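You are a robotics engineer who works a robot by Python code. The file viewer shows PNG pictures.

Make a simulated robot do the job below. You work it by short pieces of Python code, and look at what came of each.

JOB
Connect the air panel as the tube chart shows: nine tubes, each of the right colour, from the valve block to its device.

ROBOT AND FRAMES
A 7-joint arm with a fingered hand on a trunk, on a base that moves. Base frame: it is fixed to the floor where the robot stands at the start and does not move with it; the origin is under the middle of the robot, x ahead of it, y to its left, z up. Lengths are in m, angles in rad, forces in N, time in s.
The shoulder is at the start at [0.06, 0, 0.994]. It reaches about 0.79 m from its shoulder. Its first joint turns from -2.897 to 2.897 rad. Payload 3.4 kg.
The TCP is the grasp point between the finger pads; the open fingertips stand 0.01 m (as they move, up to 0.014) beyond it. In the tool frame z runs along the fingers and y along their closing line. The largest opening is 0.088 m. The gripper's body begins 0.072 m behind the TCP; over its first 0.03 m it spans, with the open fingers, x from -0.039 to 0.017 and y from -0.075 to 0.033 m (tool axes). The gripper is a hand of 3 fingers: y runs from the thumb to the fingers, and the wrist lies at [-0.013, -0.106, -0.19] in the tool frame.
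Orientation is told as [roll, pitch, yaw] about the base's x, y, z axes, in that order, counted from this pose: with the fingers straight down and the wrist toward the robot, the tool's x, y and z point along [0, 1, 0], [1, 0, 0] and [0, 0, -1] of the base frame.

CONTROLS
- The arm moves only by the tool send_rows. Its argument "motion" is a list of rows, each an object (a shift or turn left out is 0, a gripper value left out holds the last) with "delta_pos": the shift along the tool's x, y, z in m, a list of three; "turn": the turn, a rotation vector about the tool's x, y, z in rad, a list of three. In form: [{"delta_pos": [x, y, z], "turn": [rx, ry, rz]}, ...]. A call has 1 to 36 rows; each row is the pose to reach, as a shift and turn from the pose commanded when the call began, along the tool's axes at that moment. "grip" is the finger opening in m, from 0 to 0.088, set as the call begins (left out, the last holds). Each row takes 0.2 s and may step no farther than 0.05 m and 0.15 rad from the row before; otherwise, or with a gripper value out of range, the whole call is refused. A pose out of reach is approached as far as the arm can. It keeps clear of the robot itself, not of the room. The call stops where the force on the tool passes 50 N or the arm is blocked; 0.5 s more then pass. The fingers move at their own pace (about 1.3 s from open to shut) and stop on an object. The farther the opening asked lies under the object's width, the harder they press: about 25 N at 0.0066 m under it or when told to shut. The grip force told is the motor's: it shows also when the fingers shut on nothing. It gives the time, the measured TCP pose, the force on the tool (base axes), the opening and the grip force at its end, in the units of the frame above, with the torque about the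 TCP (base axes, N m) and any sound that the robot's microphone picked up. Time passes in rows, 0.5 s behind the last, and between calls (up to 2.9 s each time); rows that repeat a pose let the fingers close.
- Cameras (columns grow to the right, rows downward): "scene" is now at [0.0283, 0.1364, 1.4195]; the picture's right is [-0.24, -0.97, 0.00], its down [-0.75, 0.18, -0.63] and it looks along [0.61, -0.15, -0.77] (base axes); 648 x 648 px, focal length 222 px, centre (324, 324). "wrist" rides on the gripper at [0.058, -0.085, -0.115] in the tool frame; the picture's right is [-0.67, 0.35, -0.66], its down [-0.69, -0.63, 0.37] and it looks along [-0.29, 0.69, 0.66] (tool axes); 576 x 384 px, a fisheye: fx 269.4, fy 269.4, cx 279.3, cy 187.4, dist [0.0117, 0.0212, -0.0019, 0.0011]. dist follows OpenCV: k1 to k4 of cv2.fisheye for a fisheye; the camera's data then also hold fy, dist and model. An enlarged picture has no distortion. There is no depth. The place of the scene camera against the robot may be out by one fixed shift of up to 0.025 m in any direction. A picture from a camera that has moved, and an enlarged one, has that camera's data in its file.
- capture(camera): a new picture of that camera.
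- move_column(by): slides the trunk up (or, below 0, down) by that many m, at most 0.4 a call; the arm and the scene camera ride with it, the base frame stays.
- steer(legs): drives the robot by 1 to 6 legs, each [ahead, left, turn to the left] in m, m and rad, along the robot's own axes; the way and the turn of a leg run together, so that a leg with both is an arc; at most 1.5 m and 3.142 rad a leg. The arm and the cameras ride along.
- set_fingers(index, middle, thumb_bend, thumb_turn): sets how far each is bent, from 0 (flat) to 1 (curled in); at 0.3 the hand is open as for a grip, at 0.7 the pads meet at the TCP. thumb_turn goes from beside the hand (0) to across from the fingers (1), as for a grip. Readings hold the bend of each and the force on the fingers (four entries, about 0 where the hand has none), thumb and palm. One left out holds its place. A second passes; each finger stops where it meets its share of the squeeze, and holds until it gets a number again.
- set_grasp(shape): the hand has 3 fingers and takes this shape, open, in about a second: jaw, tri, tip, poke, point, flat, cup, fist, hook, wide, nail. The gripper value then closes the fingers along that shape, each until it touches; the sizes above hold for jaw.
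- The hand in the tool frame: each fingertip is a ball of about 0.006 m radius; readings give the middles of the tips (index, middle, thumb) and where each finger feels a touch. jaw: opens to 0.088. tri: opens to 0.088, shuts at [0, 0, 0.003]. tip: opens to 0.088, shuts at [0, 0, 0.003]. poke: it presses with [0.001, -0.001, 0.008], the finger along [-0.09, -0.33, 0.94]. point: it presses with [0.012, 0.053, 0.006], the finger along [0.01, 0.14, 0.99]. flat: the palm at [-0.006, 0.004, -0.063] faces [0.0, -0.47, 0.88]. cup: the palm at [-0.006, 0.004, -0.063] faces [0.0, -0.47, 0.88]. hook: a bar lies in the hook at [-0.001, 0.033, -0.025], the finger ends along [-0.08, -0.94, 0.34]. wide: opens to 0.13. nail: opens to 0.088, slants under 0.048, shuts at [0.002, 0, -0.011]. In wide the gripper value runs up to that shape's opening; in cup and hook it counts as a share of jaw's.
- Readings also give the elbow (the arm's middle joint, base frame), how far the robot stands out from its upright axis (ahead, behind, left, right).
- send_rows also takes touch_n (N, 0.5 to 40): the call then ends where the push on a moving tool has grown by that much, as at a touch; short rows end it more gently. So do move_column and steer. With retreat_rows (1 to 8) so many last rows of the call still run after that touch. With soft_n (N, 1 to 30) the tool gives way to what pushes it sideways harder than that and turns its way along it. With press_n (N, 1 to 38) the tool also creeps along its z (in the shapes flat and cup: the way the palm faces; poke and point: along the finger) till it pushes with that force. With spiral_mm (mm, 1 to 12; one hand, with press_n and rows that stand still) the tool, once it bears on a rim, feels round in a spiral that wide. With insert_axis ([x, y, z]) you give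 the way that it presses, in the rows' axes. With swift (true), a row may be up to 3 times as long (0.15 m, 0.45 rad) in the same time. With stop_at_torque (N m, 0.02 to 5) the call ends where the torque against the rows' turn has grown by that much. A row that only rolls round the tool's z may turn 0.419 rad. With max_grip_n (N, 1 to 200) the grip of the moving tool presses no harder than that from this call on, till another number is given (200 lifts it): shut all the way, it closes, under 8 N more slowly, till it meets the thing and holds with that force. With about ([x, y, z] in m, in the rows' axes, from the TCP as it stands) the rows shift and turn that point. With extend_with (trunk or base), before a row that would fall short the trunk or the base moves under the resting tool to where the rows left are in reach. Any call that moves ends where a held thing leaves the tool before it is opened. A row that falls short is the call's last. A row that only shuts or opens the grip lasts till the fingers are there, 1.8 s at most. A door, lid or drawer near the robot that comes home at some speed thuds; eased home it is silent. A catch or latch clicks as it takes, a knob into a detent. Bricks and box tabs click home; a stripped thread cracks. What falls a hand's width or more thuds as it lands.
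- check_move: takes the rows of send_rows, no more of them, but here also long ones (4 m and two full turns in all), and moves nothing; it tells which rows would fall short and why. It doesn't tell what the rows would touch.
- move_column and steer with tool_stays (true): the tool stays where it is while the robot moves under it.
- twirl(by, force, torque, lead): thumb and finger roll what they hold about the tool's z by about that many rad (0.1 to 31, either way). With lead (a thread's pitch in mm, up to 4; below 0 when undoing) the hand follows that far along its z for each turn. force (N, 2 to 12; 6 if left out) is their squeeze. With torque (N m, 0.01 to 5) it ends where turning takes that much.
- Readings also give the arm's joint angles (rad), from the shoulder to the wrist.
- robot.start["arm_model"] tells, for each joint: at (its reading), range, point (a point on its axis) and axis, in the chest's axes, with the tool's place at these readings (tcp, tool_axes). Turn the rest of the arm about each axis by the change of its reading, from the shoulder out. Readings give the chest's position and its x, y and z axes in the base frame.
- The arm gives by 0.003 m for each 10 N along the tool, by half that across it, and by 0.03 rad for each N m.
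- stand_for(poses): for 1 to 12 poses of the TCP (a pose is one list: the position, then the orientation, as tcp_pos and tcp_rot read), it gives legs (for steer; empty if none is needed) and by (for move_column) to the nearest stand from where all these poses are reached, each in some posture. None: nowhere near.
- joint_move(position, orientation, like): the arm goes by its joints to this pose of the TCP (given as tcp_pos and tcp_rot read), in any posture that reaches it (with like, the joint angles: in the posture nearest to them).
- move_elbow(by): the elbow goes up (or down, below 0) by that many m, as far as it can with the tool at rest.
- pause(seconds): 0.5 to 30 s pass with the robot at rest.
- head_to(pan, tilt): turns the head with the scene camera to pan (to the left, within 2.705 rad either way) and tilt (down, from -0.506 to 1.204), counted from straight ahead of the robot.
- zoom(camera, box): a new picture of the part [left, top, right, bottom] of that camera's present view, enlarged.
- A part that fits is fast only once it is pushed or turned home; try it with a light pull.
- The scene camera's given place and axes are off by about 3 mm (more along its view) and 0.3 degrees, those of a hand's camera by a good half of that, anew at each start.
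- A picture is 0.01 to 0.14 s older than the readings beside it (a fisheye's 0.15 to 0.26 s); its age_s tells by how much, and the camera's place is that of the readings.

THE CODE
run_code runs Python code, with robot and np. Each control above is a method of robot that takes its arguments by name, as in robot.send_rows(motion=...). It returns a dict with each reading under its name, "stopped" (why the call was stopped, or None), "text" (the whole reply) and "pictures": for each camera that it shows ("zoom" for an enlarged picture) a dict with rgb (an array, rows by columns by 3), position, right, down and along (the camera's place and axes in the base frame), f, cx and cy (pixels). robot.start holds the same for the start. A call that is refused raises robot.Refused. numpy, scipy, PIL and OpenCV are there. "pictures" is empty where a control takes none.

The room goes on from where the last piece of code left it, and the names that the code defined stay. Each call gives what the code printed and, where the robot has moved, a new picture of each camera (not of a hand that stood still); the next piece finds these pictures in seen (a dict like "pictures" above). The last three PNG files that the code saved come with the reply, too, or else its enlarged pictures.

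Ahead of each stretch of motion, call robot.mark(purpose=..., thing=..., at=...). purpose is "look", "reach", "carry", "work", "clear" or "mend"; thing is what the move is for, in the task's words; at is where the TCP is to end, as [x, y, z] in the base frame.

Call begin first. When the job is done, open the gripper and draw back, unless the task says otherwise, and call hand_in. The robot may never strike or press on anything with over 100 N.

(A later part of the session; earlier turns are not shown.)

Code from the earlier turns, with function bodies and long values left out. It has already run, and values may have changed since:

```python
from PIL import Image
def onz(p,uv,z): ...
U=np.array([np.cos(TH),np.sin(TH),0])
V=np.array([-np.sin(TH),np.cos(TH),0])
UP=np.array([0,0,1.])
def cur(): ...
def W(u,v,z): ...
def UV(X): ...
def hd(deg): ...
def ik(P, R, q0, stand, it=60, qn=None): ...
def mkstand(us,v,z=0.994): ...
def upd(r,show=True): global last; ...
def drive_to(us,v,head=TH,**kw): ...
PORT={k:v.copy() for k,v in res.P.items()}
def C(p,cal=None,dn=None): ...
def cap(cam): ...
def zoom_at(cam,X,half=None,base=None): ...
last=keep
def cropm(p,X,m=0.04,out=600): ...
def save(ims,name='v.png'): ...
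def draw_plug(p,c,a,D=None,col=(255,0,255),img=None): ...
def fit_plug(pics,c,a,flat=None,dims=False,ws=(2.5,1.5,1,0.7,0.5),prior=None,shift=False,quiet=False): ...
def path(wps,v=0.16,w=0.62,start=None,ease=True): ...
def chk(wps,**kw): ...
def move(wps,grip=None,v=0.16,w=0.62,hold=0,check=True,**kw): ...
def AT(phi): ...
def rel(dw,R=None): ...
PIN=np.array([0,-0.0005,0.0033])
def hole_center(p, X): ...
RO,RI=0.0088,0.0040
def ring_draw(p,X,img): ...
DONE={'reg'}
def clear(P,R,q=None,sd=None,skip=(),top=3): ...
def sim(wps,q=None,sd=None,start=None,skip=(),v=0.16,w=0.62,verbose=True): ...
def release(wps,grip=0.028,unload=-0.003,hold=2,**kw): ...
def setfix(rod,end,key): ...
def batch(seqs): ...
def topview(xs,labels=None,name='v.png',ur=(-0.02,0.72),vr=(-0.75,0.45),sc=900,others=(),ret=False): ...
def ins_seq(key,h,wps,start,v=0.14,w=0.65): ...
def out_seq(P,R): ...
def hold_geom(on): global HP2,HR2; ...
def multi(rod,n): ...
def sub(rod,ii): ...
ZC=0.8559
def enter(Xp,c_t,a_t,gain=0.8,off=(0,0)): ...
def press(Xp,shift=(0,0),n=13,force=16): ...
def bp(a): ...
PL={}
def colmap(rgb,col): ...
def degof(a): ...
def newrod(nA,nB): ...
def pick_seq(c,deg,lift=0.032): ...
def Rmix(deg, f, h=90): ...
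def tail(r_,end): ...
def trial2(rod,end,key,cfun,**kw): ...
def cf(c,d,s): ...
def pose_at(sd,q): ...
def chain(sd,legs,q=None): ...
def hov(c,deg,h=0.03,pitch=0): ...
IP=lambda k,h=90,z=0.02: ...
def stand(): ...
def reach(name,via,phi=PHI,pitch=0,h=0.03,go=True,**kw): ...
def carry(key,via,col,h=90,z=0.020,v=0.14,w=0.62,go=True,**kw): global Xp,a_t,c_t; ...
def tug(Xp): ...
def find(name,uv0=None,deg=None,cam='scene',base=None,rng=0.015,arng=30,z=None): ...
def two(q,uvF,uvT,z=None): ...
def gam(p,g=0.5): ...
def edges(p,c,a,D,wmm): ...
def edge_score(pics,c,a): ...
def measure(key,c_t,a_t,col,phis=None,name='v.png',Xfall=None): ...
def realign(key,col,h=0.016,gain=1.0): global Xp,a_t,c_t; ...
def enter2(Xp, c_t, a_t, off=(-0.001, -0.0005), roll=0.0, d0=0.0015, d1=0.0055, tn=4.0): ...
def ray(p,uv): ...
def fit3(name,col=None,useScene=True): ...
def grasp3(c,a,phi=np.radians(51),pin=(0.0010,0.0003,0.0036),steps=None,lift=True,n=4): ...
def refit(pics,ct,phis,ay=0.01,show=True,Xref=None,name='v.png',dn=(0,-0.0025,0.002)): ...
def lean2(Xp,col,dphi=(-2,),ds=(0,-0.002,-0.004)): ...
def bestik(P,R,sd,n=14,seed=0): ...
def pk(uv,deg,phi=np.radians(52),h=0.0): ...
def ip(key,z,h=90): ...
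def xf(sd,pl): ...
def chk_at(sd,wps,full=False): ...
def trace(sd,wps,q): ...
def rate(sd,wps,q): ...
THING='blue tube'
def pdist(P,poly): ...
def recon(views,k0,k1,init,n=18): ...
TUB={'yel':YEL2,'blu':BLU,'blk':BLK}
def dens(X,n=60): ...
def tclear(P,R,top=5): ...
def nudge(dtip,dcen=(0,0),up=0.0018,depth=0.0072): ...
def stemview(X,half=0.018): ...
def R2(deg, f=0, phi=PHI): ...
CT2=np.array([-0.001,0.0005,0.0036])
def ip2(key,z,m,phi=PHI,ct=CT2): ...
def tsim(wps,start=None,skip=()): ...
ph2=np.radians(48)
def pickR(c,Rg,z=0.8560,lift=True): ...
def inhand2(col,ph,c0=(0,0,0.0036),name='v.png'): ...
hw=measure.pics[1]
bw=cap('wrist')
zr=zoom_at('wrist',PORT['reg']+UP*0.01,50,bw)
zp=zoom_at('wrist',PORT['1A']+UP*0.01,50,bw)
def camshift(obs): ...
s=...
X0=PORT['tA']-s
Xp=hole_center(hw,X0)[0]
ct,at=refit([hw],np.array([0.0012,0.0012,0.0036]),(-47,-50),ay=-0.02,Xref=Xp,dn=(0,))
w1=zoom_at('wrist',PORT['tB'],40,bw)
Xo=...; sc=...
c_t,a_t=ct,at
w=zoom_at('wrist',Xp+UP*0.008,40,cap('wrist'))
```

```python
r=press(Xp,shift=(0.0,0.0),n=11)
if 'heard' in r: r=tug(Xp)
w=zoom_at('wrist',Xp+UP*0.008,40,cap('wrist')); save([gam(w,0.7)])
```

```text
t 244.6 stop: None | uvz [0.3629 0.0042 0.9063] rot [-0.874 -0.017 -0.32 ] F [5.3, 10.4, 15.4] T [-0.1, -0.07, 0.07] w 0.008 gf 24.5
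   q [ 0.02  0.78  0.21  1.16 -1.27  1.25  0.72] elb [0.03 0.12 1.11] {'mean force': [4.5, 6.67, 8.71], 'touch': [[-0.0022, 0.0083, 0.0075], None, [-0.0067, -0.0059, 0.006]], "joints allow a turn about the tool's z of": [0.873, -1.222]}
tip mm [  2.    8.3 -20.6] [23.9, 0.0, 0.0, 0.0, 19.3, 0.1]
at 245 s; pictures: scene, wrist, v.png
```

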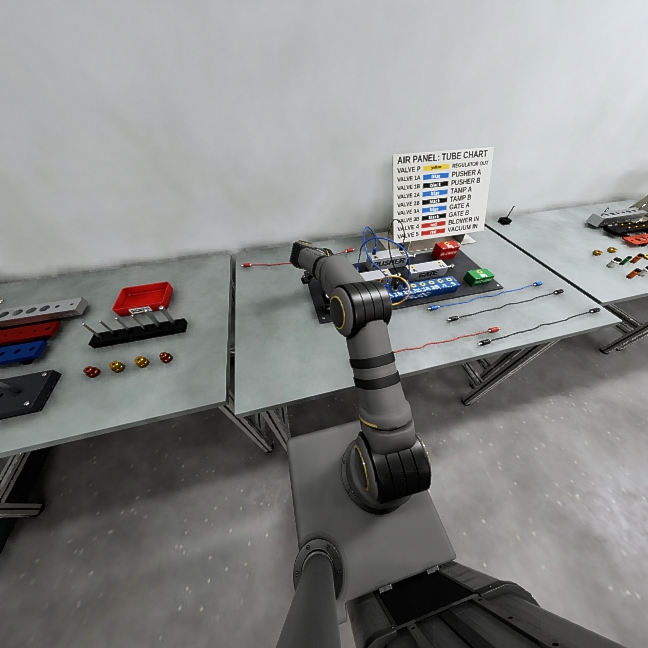

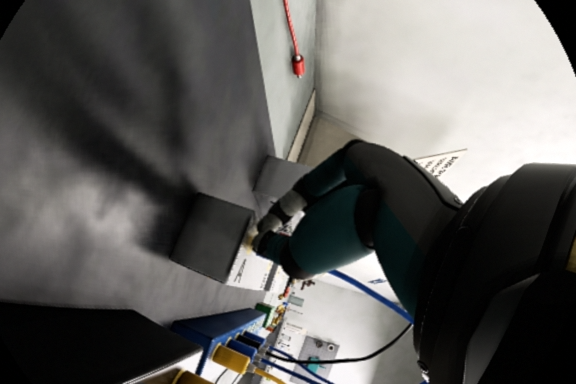

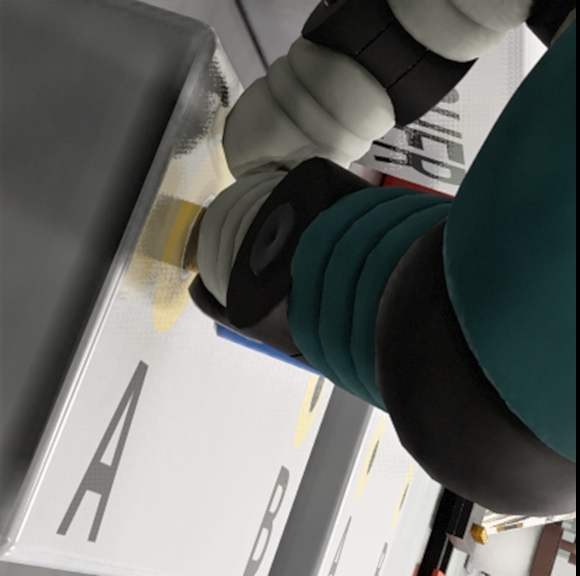

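```python
print(last['text'])
T,R=cur(); robot.mark(purpose='mend',thing=THING,at=[float(x) for x in Xp+UP*0.022])
bk=hd(65)
r=upd(robot.send_rows(motion=[rel(UP*0.004+bk*0.003),rel(UP*0.006+bk*0.005),rel(UP*0.009+bk*0.005),rel(UP*0.015+bk*0.004),rel(UP*0.020+bk*0.003),rel(UP*0.021+bk*0.003),rel(UP*0.021+bk*0.003)],grip=0.026,max_grip_n=10)); print(r['finger forces'])
w=zoom_at('wrist',Xp+UP*0.012,46,cap('wrist')); save([gam(w,0.7)])
```

```text
time: 244.6
tcp_pos: [0.7689, 0.0878, 0.9063]
tcp_rot: [-0.874, -0.017, -0.32]
contact_force: [5.3, 10.4, 15.4]
mean force: [4.5, 6.67, 8.71]
wrist_torque: [-0.1, -0.07, 0.07]
gripper_width: 0.008
grasp_force: 24.5
shape: tip
bend: [0.7, 1.0, 0.68, 1.0]
finger forces: [23.9, 0.0, 0.0, 0.0, 19.3, 0.1]
fingertips: [[0.0011, 0.0079, 0.0024], [-0.0072, -0.0024, -0.049], [-0.0007, -0.0049, 0.0002]]
touch: [[-0.0022, 0.0083, 0.0075], -, [-0.0067, -0.0059, 0.006]]
joint angles: [0.021, 0.777, 0.213, 1.164, -1.271, 1.253, 0.716]
elbow: [0.4218, 0.1663, 1.1117]
joints allow a turn about the tool's z of: [0.873, -1.222]
trunk travel left (down, up): [-0.423, 0.167]
robot x, y, heading: [0.1546, 0.1394, 0.107]
stands out: [0.662, 0.264, 0.267, 0.269]
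chest position: [0.1538, 0.138, 0.9506]
chest axes: [[0.9944, 0.1055, 0.0004], [-0.1055, 0.9944, -0.0021], [-0.0007, 0.0021, 1.0]]
head pan, tilt: [-0.241, 0.887]
t 246.2 stop: None | uvz [0.3618 0.0001 0.9196] rot [-0.875 -0.006 -0.33 ] F [0.0, 0.4, 0.6] T [0.01, -0.01, -0.03] w 0.0271 gf 0.0
   q [ 0.02  0.76  0.22  1.15 -1.25  1.27  0.67] elb [0.02 0.13 1.12] {"joints allow a turn about the tool's z of": [0.873, -1.047]}
[0.1, 0.0, 0.0, 0.1, 0.0, 0.0]
at 246 s; pictures: scene, wrist, v.png
```

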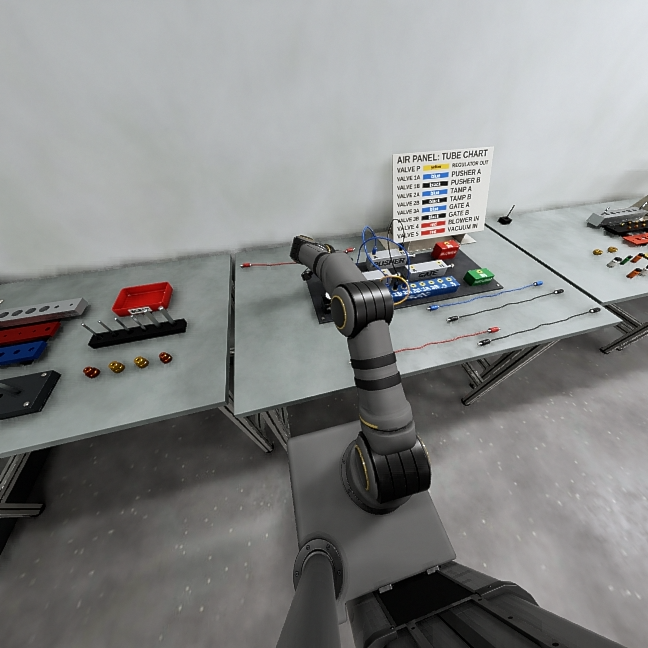

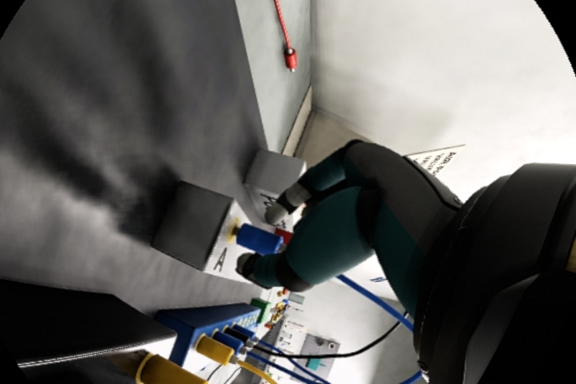

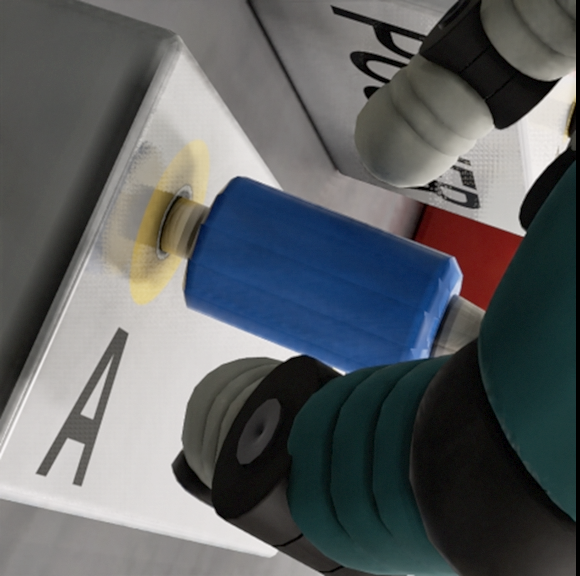

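```python
bw=cap('wrist'); w=zoom_at('wrist',Xp+UP*0.012,50,bw); w['fing']=True; w['col']='b'; T,R=cur()
Xo,sc=hole_center(w,Xp); print('ring',np.round((UV(Xo)-UV(Xp))*1000,1),sc)
c1,a1=fit_plug([w],Xp+UP*0.0175,-UP,prior=(0.001,0.05)); print('centre-port',np.round((UV(c1)-UV(Xp))*1000,1),'in tool',R.T@(c1-T),R.T@a1)
save([ring_draw(w,Xo,draw_plug(gam(w,0.7),c1,a1))])
```

```text
ring [-1.8 -6.   0. ] 1.9560448
fit c [ 0.3611 -0.0073  0.9145] a [ 0.0294  0.0125 -0.9995] deg 23.1 n [[('b', 91), ('s', 34), ('f', 6)]] cost 6.9  
centre-port [-0.2  1.4 15.4] in tool [-0.0006  0.0024  0.0087] [0.7825 0.0153 0.6224]
at 246 s; pictures: v.png
```

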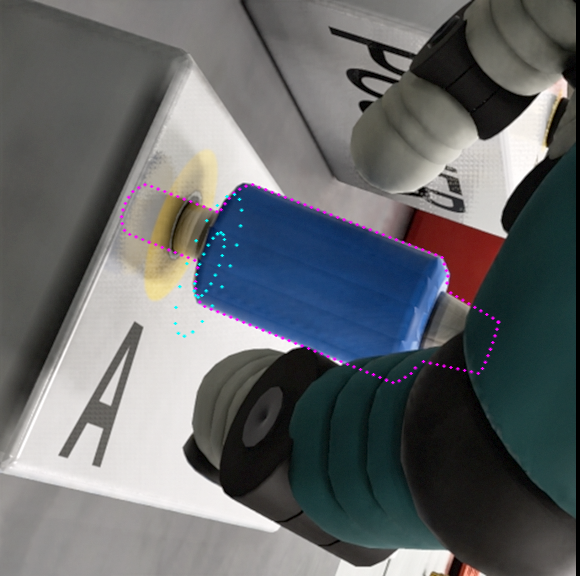

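```python
r=upd(robot.send_rows(motion=[rel((-bk*0.0055-UP*0.001)*f) for f in (0.5,1,1)]))
r=upd(robot.send_rows(motion=[rel(np.zeros(3))]*3,grip=0.0,max_grip_n=12)); print(r['finger forces'])
robot.mark(purpose='work',thing=THING,at=[float(x) for x in cur()[0]-UP*0.004])
if r['gripper_width']>0.007 and np.linalg.norm(r['contact_force'][:2])<6:
    r=press(Xp,n=10)
    if 'heard' in r: r=tug(Xp)
w=zoom_at('wrist',Xp+UP*0.008,46,cap('wrist')); save([gam(w,0.7)])
```

```text
t 247.0 stop: None | uvz [ 0.3593 -0.0053  0.9187] rot [-0.876 -0.007 -0.331] F [0.5, 0.5, -0.6] T [-0.01, 0.0, 0.04] w 0.0271 gf 0.2
   q [ 0.04  0.74  0.21  1.17 -1.25  1.26  0.68] elb [0.02 0.12 1.12] {"joints allow a turn about the tool's z of": [1.047, -1.047]}
t 248.9 stop: None | uvz [ 0.3598 -0.0058  0.9188] rot [-0.876 -0.009 -0.331] F [2.0, -0.7, 0.8] T [-0.01, -0.06, 0.02] w 0.0108 gf 11.8
   q [ 0.04  0.75  0.21  1.17 -1.25  1.26  0.68] elb [0.02 0.12 1.12] {'mean force': [0.87, -0.27, 0.25], 'touch': [[0.0009, 0.0074, 0.0044], None, [0.0008, -0.0067, 0.0021]], "joints allow a turn about the tool's z of": [1.047, -1.047]}
[11.5, 0.0, 0.0, 0.0, 9.8, 0.1]
t 251.1 stop: None | uvz [ 0.3597 -0.004   0.9117] rot [-0.877 -0.016 -0.33 ] F [0.3, 0.2, 14.6] T [-0.05, -0.04, 0.02] w 0.0085 gf 23.8
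   q [ 0.03  0.76  0.2   1.18 -1.26  1.25  0.71] elb [0.02 0.12 1.12] {'mean force': [1.71, -0.27, 9.84], 'touch': [[0.0004, 0.0089, 0.0038], None, [-0.0009, -0.0062, 0.0015]], "joints allow a turn about the tool's z of": [1.047, -1.222], 'heard': 'snap'}
tip mm [ -1.3   0.  -15.2] [23.6, 0.0, 0.0, 0.0, 22.5, 0.0]
t 252.0 stop: None | uvz [ 0.3596 -0.0045  0.9137] rot [-0.876 -0.01  -0.327] F [0.9, -0.8, 1.5] T [0.03, -0.02, 0.02] w 0.0084 gf 23.8
   q [ 0.03  0.75  0.2   1.18 -1.25  1.25  0.69] elb [0.02 0.12 1.12] {'touch': [[0.0008, 0.0092, 0.0034], None, [0.0015, -0.0062, 0.0005]], "joints allow a turn about the tool's z of": [1.047, -1.047]}
tip mm [ -1.5  -0.4 -13.2] [22.9, 0.1, 0.0, 0.1, 21.9, 0.0]
at 252 s; pictures: scene, wrist, v.png
```

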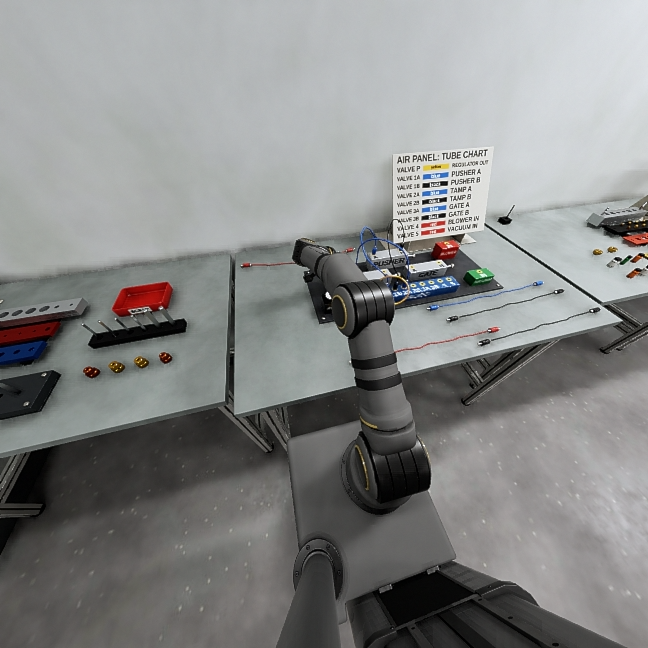

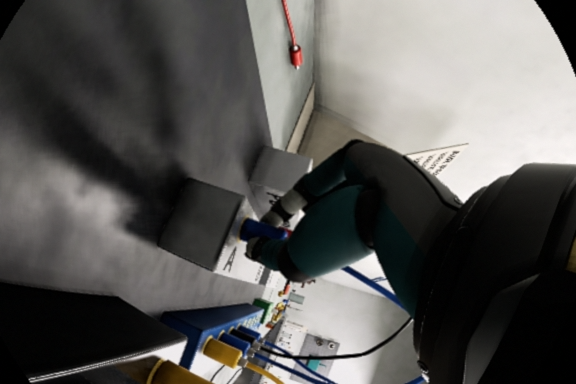

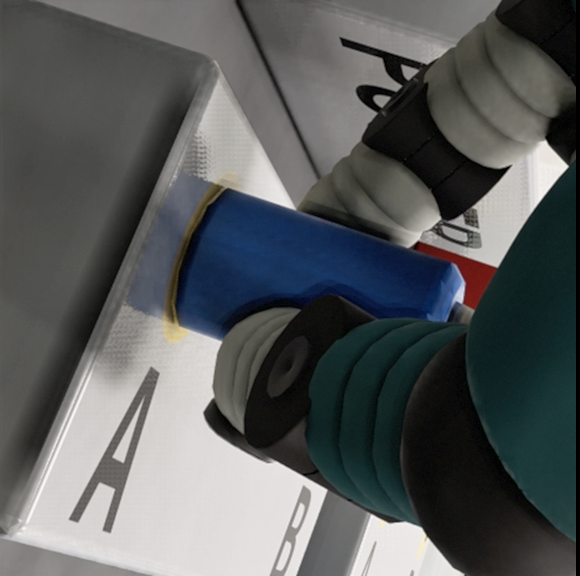

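```python
r=upd(robot.send_rows(motion=[rel(UP*h) for h in (0.002,0.0036,0.0036)]))
w=zoom_at('wrist',Xp+UP*0.008,46,cap('wrist'))
if r['contact_force'][2]<-1.5:
    DONE.add('tA'); r=release(None,grip=0.026,unload=-0.002)
bs=cap('scene'); bw=cap('wrist'); w2=zoom_at('wrist',Xp+UP*0.008,46,bw); V4=zoom_at('scene',W(0.32,-0.08,0.96),60,bs); save([gam(w,0.7),gam(w2,0.7),gam(V4,0.75)])
```

```text
t 253.6 stop: None | uvz [ 0.3598 -0.0041  0.9152] rot [-0.875 -0.003 -0.33 ] F [-1.6, 0.7, -3.4] T [0.04, 0.07, 0.02] w 0.0086 gf 24.1
   q [ 0.03  0.75  0.2   1.17 -1.24  1.25  0.68] elb [0.02 0.12 1.12] {'touch': [[0.0014, 0.008, 0.003], None, [0.0044, -0.007, 0.002]], "joints allow a turn about the tool's z of": [1.047, -1.047]}
t 256.0 stop: None | uvz [0.3709 0.0187 0.9538] rot [-0.877 -0.006 -0.331] F [-0.1, -0.3, 0.5] T [0.0, 0.0, 0.0] w 0.0261 gf 0.0
   q [-0.02  0.79  0.22  0.99 -1.22  1.36  0.57] elb [0.03 0.13 1.11] {"joints allow a turn about the tool's z of": [0.698, -0.873]}
at 256 s; pictures: scene, wrist, v.png
```

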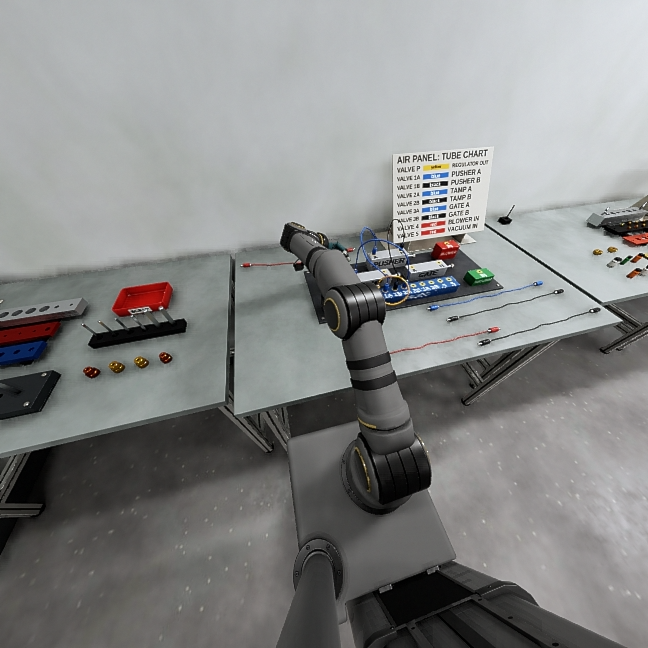

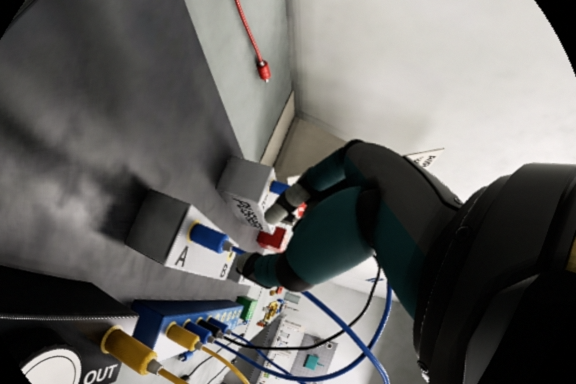

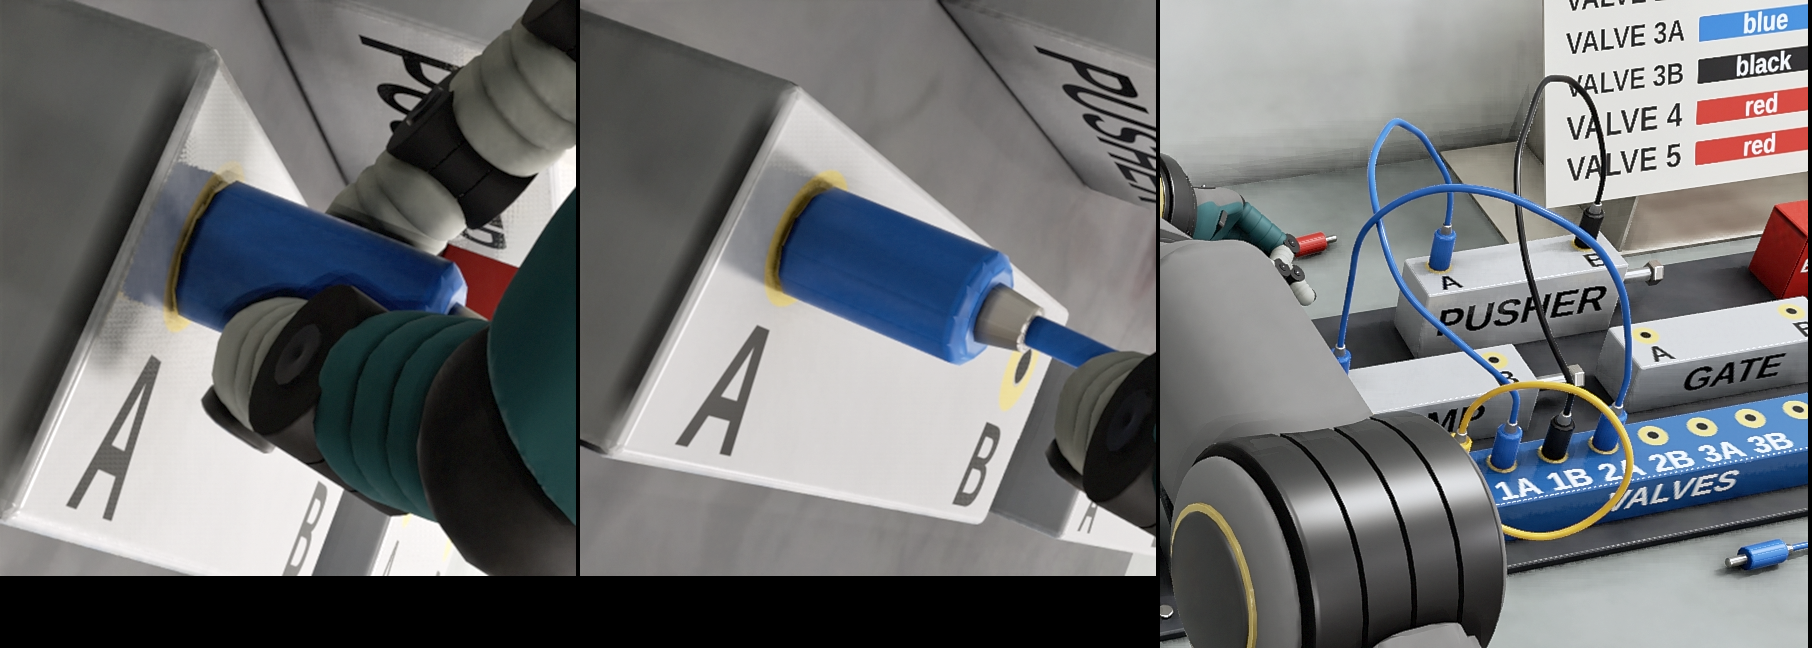

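```python
bs=cap('scene')
ims=[find('k1L',(0.131,-0.265),91,base=bs),find('k1R',(0.15,-0.69),-88,base=bs,rng=0.025),find('b2L',(0.188,-0.229),90,base=bs)]; save(ims)
TUB['b1']=np.array([(0.275,-0.153,0.924),(0.272,-0.152,0.97),(0.268,-0.14,1.02),(0.275,-0.10,1.06),(0.30,-0.05,1.065),(0.34,-0.015,1.03),(0.36,-0.007,0.98),(0.364,-0.007,0.93)])
def pk2(uv,deg,phi=np.radians(48),h=0.0):
    R=R2(deg,0,phi); return (W(uv[0],uv[1],ZC)-R@PIN+UP*h,R)
for m in (180,195,210,225):
    P,R=ip2('2B',-0.012,m,ph2); print(m,[(k,round(d*1000)) for k,d in clear(P,R,top=3)],tclear(P,R,3),'wrist',np.round(UV(P+R@[-0.013,-0.106,-0.19]),2))
for us,v,z in [(-0.21,-0.18,0.95),(-0.21,-0.3,0.95),(-0.24,-0.42,0.95)]:
    sd=mkstand(us,v,z); q=np.array([-0.5,0.2,0,2.2,1.0,1.2,-0.8]); P,R=pk2((0.131,-0.265),91,h=0.03)
    for i in range(3): q,e=ik(P,R,q,sd)
    print(us,v,'pick q',np.round(q,2))
    for m in (195,210):
        s1,q1=rate(sd,[(W(.19,-.25,.96),R2(130,.5,ph2)),(W(.255,-.2,.97),R2(m-15,.92,ph2)),ip2('2B',0.02,m,ph2),ip2('2B',-0.012,m,ph2)],q); print('   ',m,s1,np.round(q1,2))
```

```text
k1L 0.43 fit c [ 0.1297 -0.2532  0.8559] a [0.4224 0.9064 0.    ] deg 65.0 n [[('b', 47), ('s', 0), ('f', 4)]] cost 3.3  
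k1R 0.46 fit c [ 0.1519 -0.6894  0.8559] a [-0.1581 -0.9874  0.    ] deg -99.1 n [[('b', 40), ('s', 7), ('f', 6)]] cost 6.0  
b2L 0.84 fit c [ 0.1923 -0.2285  0.8559] a [-0.0407  0.9992 -0.    ] deg 92.3 n [[('b', 98), ('s', 13), ('f', 11)]] cost 1.9  
180 [('index-plug2A', 5), ('thumb-valve', 14), ('index-valve', 15)] [('index-b1', 13), ('mid-b1', 15), ('index-blk', 34)] wrist [ 0.14 -0.29  1.04]
195 [('index-plug2A', 11), ('thumb-valve', 14), ('index-valve', 15)] [('index-b1', 19), ('mid-b1', 22), ('index-blk', 46)] wrist [ 0.17 -0.33  1.04]
210 [('thumb-valve', 14), ('index-valve', 15), ('index-plug2A', 16)] [('index-b1', 24), ('mid-b1', 29), ('index-blk', 53)] wrist [ 0.21 -0.35  1.04]
225 [('thumb-valve', 14), ('index-valve', 15), ('index-plug2A', 21)] [('index-b1', 29), ('mid-b1', 35), ('index-blk', 59)] wrist [ 0.25 -0.36  1.04]
-0.21 -0.18 pick q [ 0.11  0.19 -0.69  2.15  1.19  1.21 -1.23]
    195 err 0.000 marg 0.00 dq 0.52 q6 1.01..1.24 q4 1.73..2.14 [ 0.79  0.42  0.51  1.77  0.96  1.04 -3.  ]
    210 err 0.000 marg 0.01 dq 0.58 q6 1.03..1.46 q4 1.50..2.14 [ 0.8   0.6   0.57  1.53  0.74  1.26 -3.  ]
-0.21 -0.3 pick q [-0.09 -0.09 -0.5   2.42  1.27  0.83 -1.11]
    195 err 0.000 marg 0.01 dq 0.33 q6 0.74..0.99 q4 1.86..2.41 [ 0.32  0.3   0.28  1.89  1.21  0.86 -2.99]
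    210 err 0.000 marg 0.01 dq 0.30 q6 0.80..1.23 q4 1.66..2.41 [ 0.43  0.45  0.39  1.69  0.98  1.08 -3.  ]
-0.24 -0.42 pick q [-0.29 -0.05 -0.23  2.39  1.57  0.53 -1.05]
    195 err 0.000 marg 0.19 dq 0.24 q6 0.52..0.68 q4 1.65..2.38 [-0.02  0.43  0.25  1.7   1.21  0.63 -2.81]
    210 err 0.000 marg 0.15 dq 0.19 q6 0.52..0.97 q4 1.48..2.38 [-0.02  0.55  0.19  1.51  1.09  0.93 -2.86]
at 256 s; pictures: v.png
```

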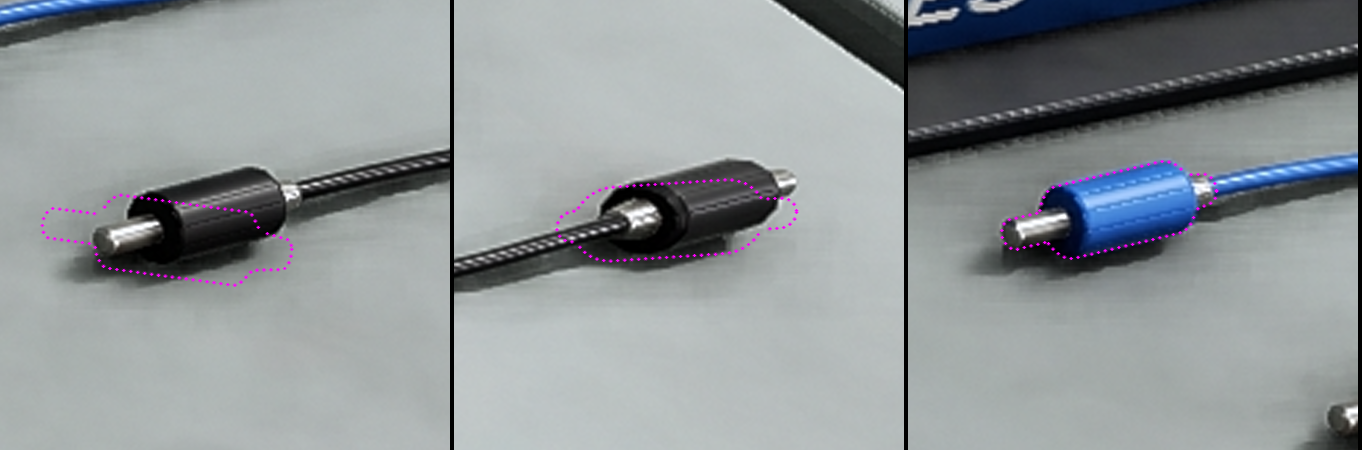

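```python
def finish2(rod,end,key,seqs,ct,at):
    hold_geom(True); rod.run(batch(seqs),end=end,ct=ct,at=at); hold_geom(False); setfix(rod,end,key); rod.posts=list(rod.posts)+[UV(PORT[key])]
    rod.run(batch([out_seq(*s[-1]) for s in seqs])); return rod
def show(r_,names,n,**kw):
    kw=dict(dict(ur=(0.0,0.6),vr=(-0.78,0.05),sc=700,others=list(TUB.values())),**kw)
    ims=[topview(r_.x[i*n:(i+1)*n],['%s Th%d'%(k,t) for t in np.degrees(r_.Th[i*n:(i+1)*n])],ret=True,**kw) for i,k in enumerate(names)]
    while len(ims)%3 and len(ims)>3: ims.append(0*ims[0])
    Image.fromarray(np.vstack([np.hstack(ims[i:i+3]) for i in range(0,len(ims),3)])).save('v.png')
PL['k1L']=(W(0.134,-0.264,ZC),hd(91)); PL['k1R']=(W(0.155,-0.69,ZC),hd(-88))
rod=newrod('k1L','k1R'); c,a=PL['k1L']; R=R2(91,0,ph2); T=c-R@CT2; s0=[(T,R)]*2+path([(T+UP*0.032,R)],start=(T,R)); cands={}
for m in (200,225):
    Ph,Rh=ip2('2B',0.02,m,ph2); cands[m]=s0+path([(W(.185,-.25,.95),R2(125,.45,ph2)),(W(.25,-.2,.965),R2(m-20,.92,ph2)),(Ph,Rh)],start=s0[-1],v=0.14)+[(Ph,Rh)]*2+path([(Ph-UP*0.032,Rh)],start=(Ph,Rh),v=0.05)
o1=finish2(multi(rod,2),0,'2B',[s for s in cands.values() for _ in range(3)],CT2,AT(-ph2)); show(o1,list(cands),3); print(tail(o1,1))
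```

```text
(array([[ 0.1832, -0.5525,  0.8554],
       [ 0.1891, -0.542 ,  0.8553],
       [ 0.1924, -0.5466,  0.8553],
       [ 0.1847, -0.5497,  0.8553],
       [ 0.1917, -0.5375,  0.8553],
       [ 0.1932, -0.5439,  0.8553]]), array([-106.2731, -112.8385, -109.0608, -108.5131, -111.009 , -110.4104]))
at 256 s; pictures: v.png
```

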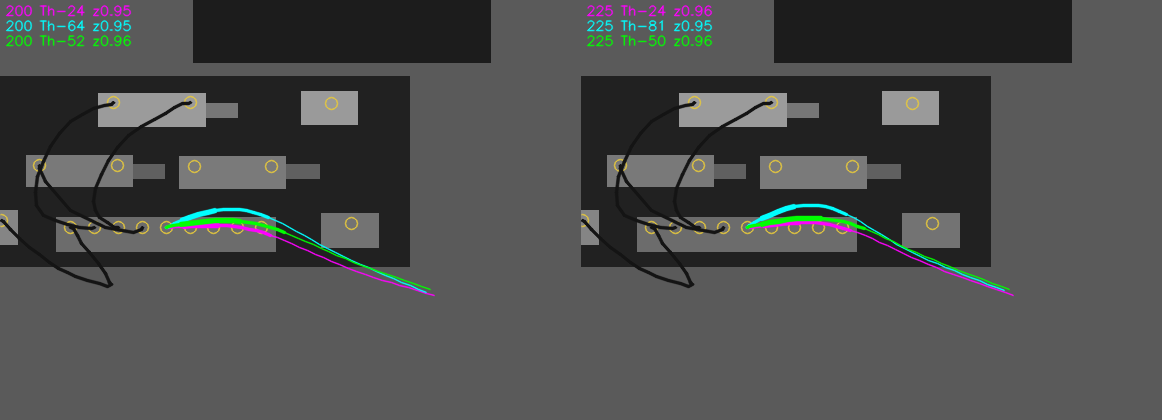

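```python
cands={}; m=210; Ph,Rh=ip2('2B',0.02,m,ph2)
VI={'a':[(W(.14,-.16,.91),R2(100,.2,ph2)),(W(.19,-.15,.96),R2(150,.6,ph2)),(W(.255,-.185,.965),R2(m-15,.93,ph2))],
    'b':[(W(.135,-.125,.90),R2(100,.15,ph2)),(W(.18,-.145,.95),R2(145,.55,ph2)),(W(.25,-.187,.96),R2(m-15,.93,ph2))],
    'c':[(W(.11,-.125,.90),R2(105,.15,ph2)),(W(.17,-.145,.95),R2(150,.55,ph2)),(W(.25,-.187,.955),R2(m-15,.93,ph2))]}
for k,vi in VI.items():
    cands[k]=s0+path(vi+[(Ph,Rh)],start=s0[-1],v=0.14)+[(Ph,Rh)]*2+path([(Ph-UP*0.032,Rh)],start=(Ph,Rh),v=0.05); tsim(vi+[(Ph,Rh)],start=s0[-1])
o1=finish2(multi(rod,3),0,'2B',[s for s in cands.values() for _ in range(3)],CT2,AT(-ph2)); show(o1,list(cands),3); print(tail(o1,1))
```

```text
tubes [('index-yel', 13), ('index-b1', 22), ('mid-b1', 28), ('mid-yel', 30)]
   tubes [('index-yel', 5), ('index-b1', 22), ('mid-yel', 22), ('mid-b1', 28)]
   tubes [('index-yel', 13), ('index-b1', 22), ('mid-yel', 24), ('mid-b1', 28)]
(array([[ 0.156 , -0.5215,  0.8557],
       [ 0.1597, -0.517 ,  0.8553],
       [ 0.1641, -0.5161,  0.8554],
       [ 0.1492, -0.527 ,  0.8556],
       [ 0.153 , -0.5211,  0.8555],
       [ 0.1548, -0.5218,  0.8556],
       [ 0.1454, -0.5256,  0.8556],
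       [ 0.1482, -0.5216,  0.8557],
       [ 0.1503, -0.5214,  0.8556]]), array([-117.1866, -122.0299, -126.3776, -116.6275, -122.3136, -128.5669, -117.2085, -122.4602, -128.3172]))
at 256 s; pictures: v.png
```

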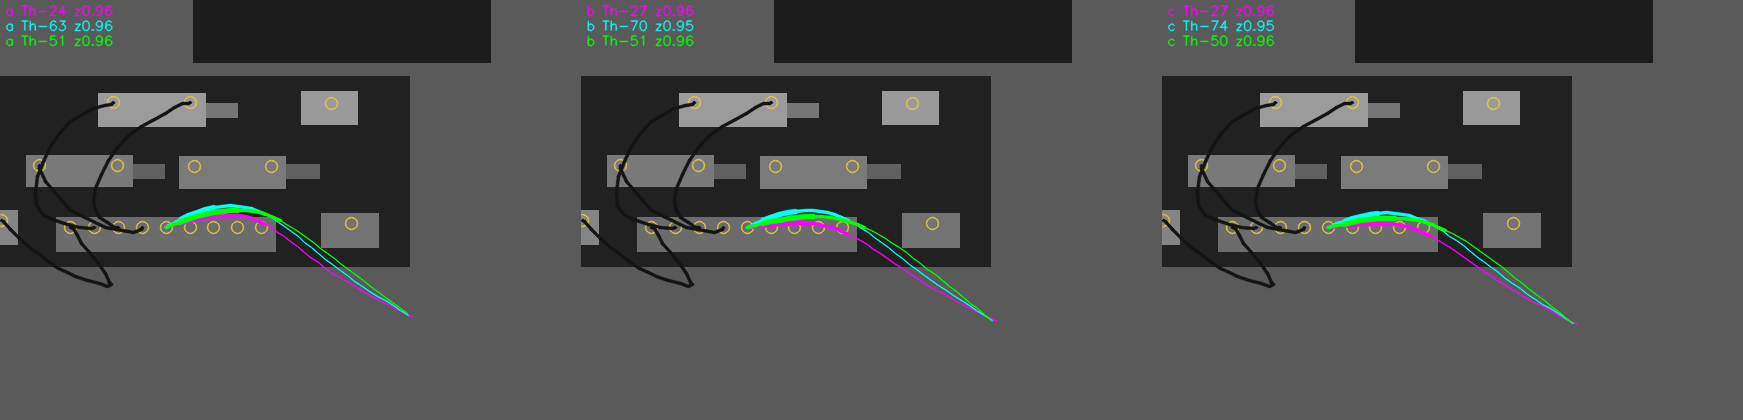

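```python
rA=sub(o1,[0,1,2])
def cf(c,d,st):
    return {'back':ins_seq('tB',100,[(W(.27,-.47,.97),Rmix(-95,.3)),(W(.37,-.32,1.0),Rmix(-85,.8)),(W(.368,-.17,.96),Rmix(-80,1))],st),
            'direct':ins_seq('tB',100,[(W(.24,-.42,1.0),Rmix(-105,.5)),(W(.35,-.26,.99),Rmix(-85,.95)),(W(.365,-.16,.955),Rmix(-80,1))],st),
            'late':ins_seq('tB',100,[(W(.27,-.47,1.0),Rmix(-90,.1)),(W(.37,-.30,1.02),Rmix(-75,.45)),(W(.368,-.17,.965),Rmix(-78,.95))],st)}
o2=trial2(rA,1,'tB',cf,ur=(0.05,0.6),vr=(-0.6,0.1),sc=750,others=list(TUB.values()))
```

```text
at 256 s; pictures: v.png
```

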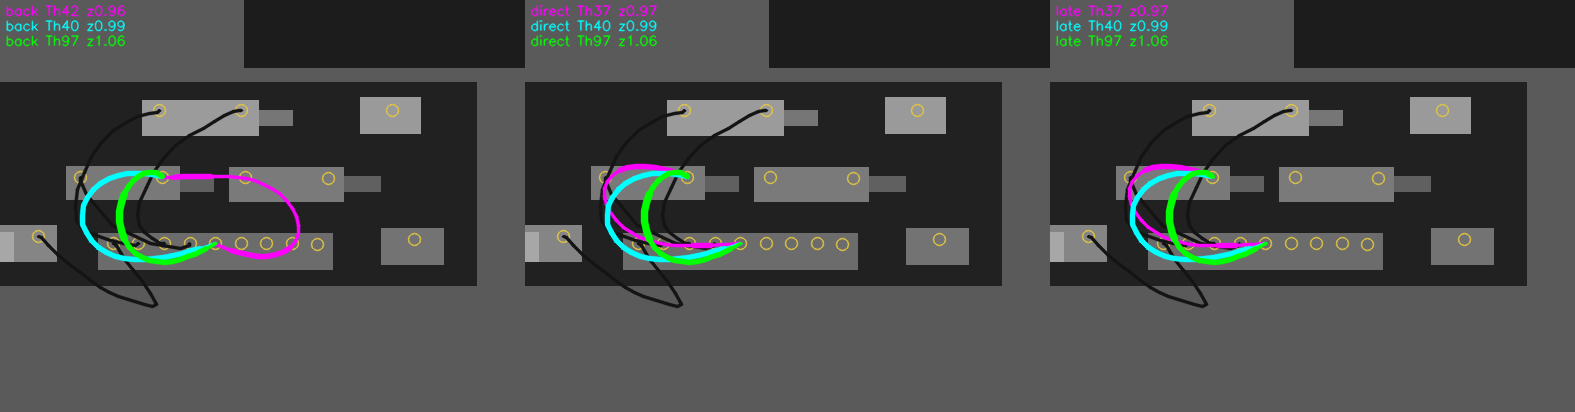

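```python
sd=mkstand(-0.232,-0.38,0.95); dB=W(-0.232,-0.38,0)-W(*UV(last['chest position'])[:2],0)-0.06*U
Rg=R2(91,0,ph2); Pm=W(0.11,-0.32,0.965); w0=[(W(.37,.09,1.0),R2(68,.9,ph2)),(W(.26,.17,1.02),R2(80,.45,ph2)),(Pm-dB,Rg)]
q=sim(w0); tsim(w0); print(chk(w0)); tsim([(Pm,Rg)],start=(Pm-dB,Rg))
q=chain(sd,[('pick',[pk2((0.134,-0.264),91,h=0.03),pk2((0.134,-0.264),91)]),('2B',[pk2((0.134,-0.264),91,h=0.032)]+VI['a']+[ip2('2B',0.02,210,ph2),ip2('2B',-0.012,210,ph2)]),
  ('k1R',[(W(.24,-.215,.96),R2(205,.95,ph2)),(W(.18,-.36,1.02),R2(150,.4,ph2)),(W(.165,-.49,.96),Rmix(-125,.15)),pk((.16,-.52),-120,h=0.03),pk((.16,-.52),-120)]),
  ('tB',[pk((.16,-.52),-120,h=0.032),(W(.24,-.42,1.0),Rmix(-105,.5)),(W(.35,-.26,.99),Rmix(-85,.95)),(W(.365,-.16,.955),Rmix(-80,1)),ip('tB',0.02,100),ip('tB',-0.012,100)])],q)
```

```text
sim rows 18 err 0.0001 margin 0.23 maxdq 0.25 q [ 0.21 -0.29 -0.09  2.33  1.08  0.88 -0.71] [('index-plugtA', 42), ('thumb-plugtA', 45), ('index-tamp', 64), ('thumb-plugreg', 69), ('mid-gauge', 92)]
   tubes [('index-b1', 33), ('thumb-b1', 36), ('mid-b1', 44), ('mid-blu', 62)]
18 rows: every row is in reach
True
   tubes [('index-yel', 28), ('mid-yel', 33), ('palm-yel', 43), ('index-b1', 85)]
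pick     sim rows 7 err 0.0000 margin 0.13 maxdq 0.17 q [ 0.09  0.02 -0.01  2.43  1.64  0.64 -1.26] [('mid-table', 19), ('index-plate', 49), ('mid-plate', 56), ('index-valve', 64), ('mid-valve', 83)]
2B       sim rows 27 err 0.0001 margin 0.14 maxdq 0.37 q [ 0.39  0.57  0.61  1.58  0.85  0.87 -2.82] [('thumb-valve', 14), ('index-valve', 15), ('index-plug2A', 16), ('mid-table', 25), ('index-plate', 53)]
k1R      sim rows 33 err 0.0000 margin 0.20 maxdq 0.21 q [ 0.49  0.29  0.56  2.04 -1.3   1.03  1.16] [('thumb-valve', 19), ('index-plug2A', 19), ('index-valve', 20), ('index-plate', 24), ('index-vac', 24)]
tB       sim rows 23 err 0.0001 margin 0.53 maxdq 0.21 q [ 0.24  1.03  0.79  1.04  0.4   0.58 -0.09] [('index-tamp', 13), ('thumb-tamp', 13), ('mid-push', 15), ('index-vac', 27), ('index-plate', 30)]
at 256 s; pictures: scene, wrist
```

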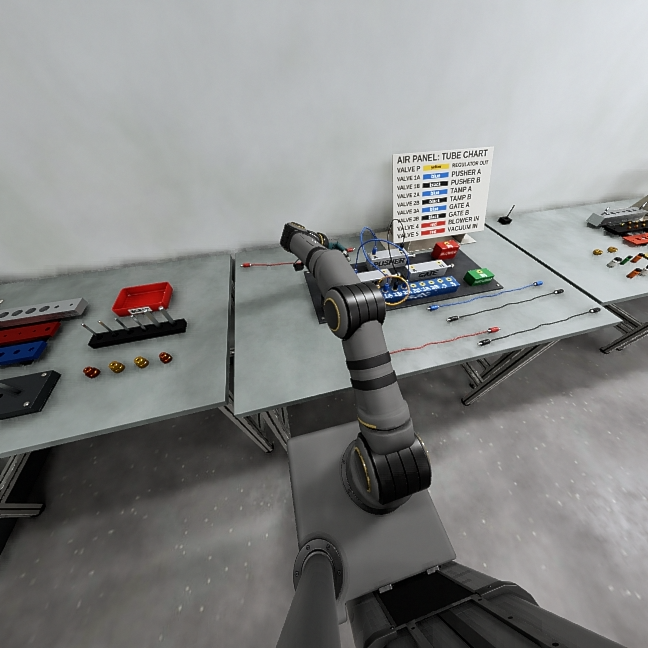

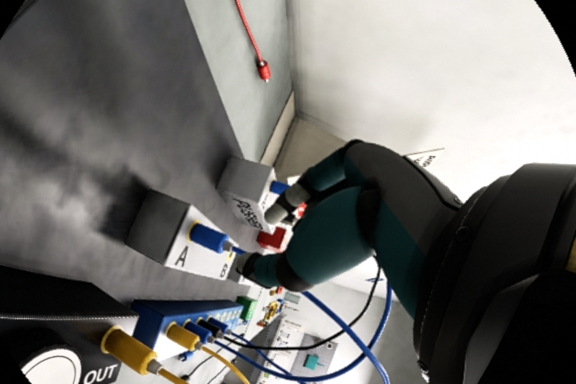

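```python
THING='black tube'
robot.mark(purpose='reach',thing=THING,at=[float(x) for x in W(0.134,-0.264,0.859)])
r=move(w0,check=False)
if not r['stopped']: r=drive_to(-0.232,-0.38)
bs=cap('scene'); V6=zoom_at('scene',W(0.31,-0.08,0.97),60,bs); V6w=cap('wrist'); save([gam(V6,0.75)],'a.png')
X=W(0.134,-0.264,ZC); qs=cropm(zoom_at('scene',X,54,bs),X,0.045,500); qw=cropm(zoom_at('wrist',X,54,V6w),X,0.045,500); save([gam(qs,0.7),gam(qw,0.7)],'b.png')
```

```text
t 260.0 stop: None | uvz [0.1592 0.1814 0.9622] rot [ 0.733 -0.01   0.128] F [1.0, -0.1, -0.5] T [0.0, -0.02, -0.02] w 0.0261 gf 0.1
   q [ 0.22 -0.29 -0.09  2.34  1.1   0.87 -0.74] elb [-0.23  0.13  1.21] {"joints allow a turn about the tool's z of": [3.142, -3.665]}
   err mm [-1.   1.2 -2.8] rad 0.0103
t 263.0 stop: None | uvz [ 0.1079 -0.3139  0.9622] rot [ 0.731 -0.007  0.131] F [0.2, -0.1, -0.3] T [-0.01, 0.02, -0.02] w 0.0261 gf 0.1
   q [ 0.22 -0.29 -0.09  2.34  1.1   0.87 -0.74] elb [-0.27 -0.37  1.21] 
base [0.1599, -0.3618, 0.102] [-0.2919 -0.3746  0.9495]
at 263 s; pictures: scene, wrist, a.png, b.png
```

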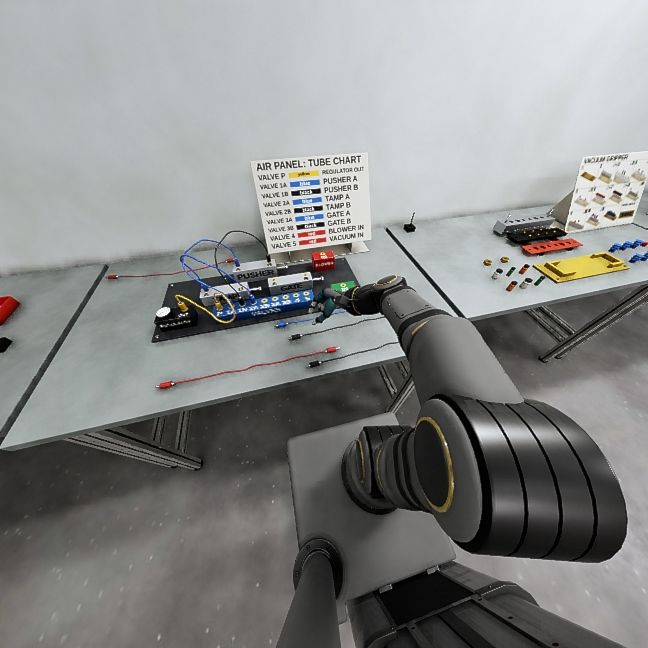

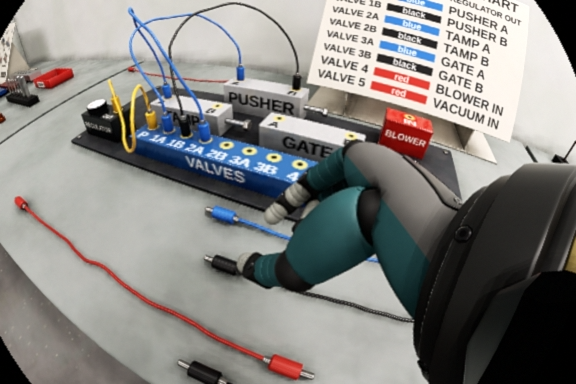

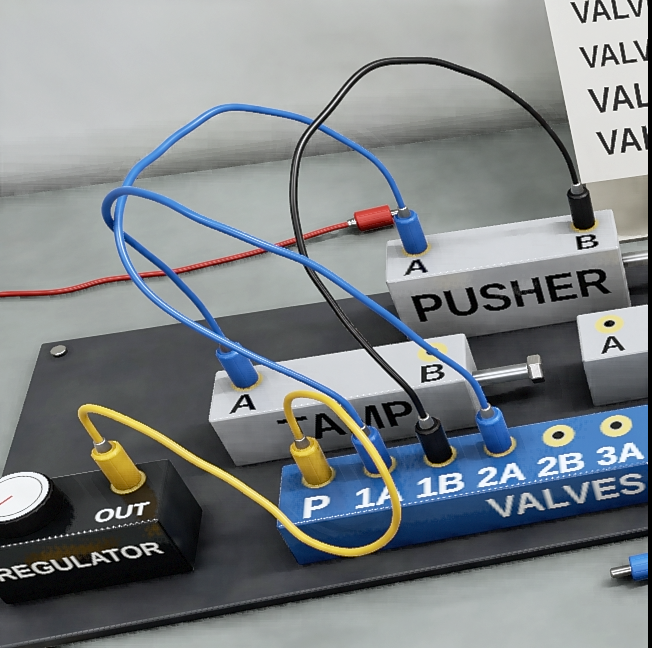

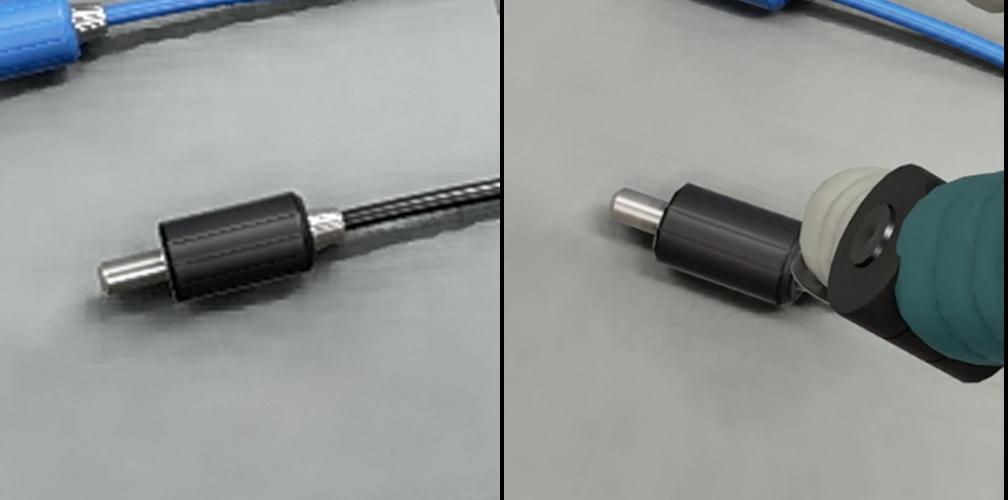

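```python
def fitflat(p,col,tip,fer,z=ZC):
    p['col']=col; p['fing']=True; Tp=onz(C(p),tip,z); F=onz(C(p),fer,z); a=(Tp-F)/np.linalg.norm(Tp-F); c=(Tp+F)/2-a*0.0027
    return fit_plug([p],c,a,flat=z,ws=(1.5,1,0.7,0.5),prior=(0.003,0.1))
c1,a1=fitflat(qs,'k',(102,279),(343,224)); c2,a2=fitflat(qw,'k',(113,203),(325,277))
save([draw_plug(gam(qs,0.7),c1,a1),draw_plug(gam(qw,0.7),c2,a2)])
b1a=[(487,408),(478,385),(440,355),(380,305),(320,265),(240,238),(170,205),(130,190),(108,200),(112,225),(150,255),(190,295),(225,342)]
b1b=[(458,405),(468,350),(462,290),(430,240),(370,205),(290,187),(235,200),(200,235),(188,300),(182,348)]
b1w=[(203,122),(198,105),(185,85),(165,55),(145,22),(131,10),(134,22),(148,45),(160,65),(165,83)]
TUB['b1']=recon([(V6,b1a),(V4,b1b),(V6w,b1w)],'2A','tA',[(0.268,-0.14,1.02),(0.275,-0.06,1.06),(0.33,0,1.04)]); print(np.round(TUB['b1'],3))
```

```text
fit c [ 0.1351 -0.262   0.8559] a [-0.0466  0.9989 -0.0001] deg 92.7 n [[('b', 104), ('s', 38), ('f', 10)]] cost 11.6  
fit c [ 0.1341 -0.2606  0.8559] a [-0.0622  0.9981  0.    ] deg 93.6 n [[('b', 89), ('s', 31)]] cost 12.1  
2A tA cost 35 len 0.396
[[ 0.275 -0.153  0.924]
 [ 0.273 -0.149  0.947]
 [ 0.267 -0.141  0.968]
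 [ 0.263 -0.132  0.99 ]
 [ 0.261 -0.122  1.011]
 [ 0.261 -0.109  1.03 ]
 [ 0.26  -0.094  1.048]
 [ 0.259 -0.076  1.062]
 [ 0.268 -0.057  1.071]
 [ 0.283 -0.04   1.071]
 [ 0.3   -0.025  1.068]
 [ 0.313 -0.008  1.057]
 [ 0.324  0.     1.038]
 [ 0.337  0.002  1.019]
 [ 0.346 -0.002  0.998]
 [ 0.353 -0.004  0.976]
 [ 0.358 -0.006  0.953]
 [ 0.364 -0.007  0.93 ]]
at 263 s; pictures: v.png
```

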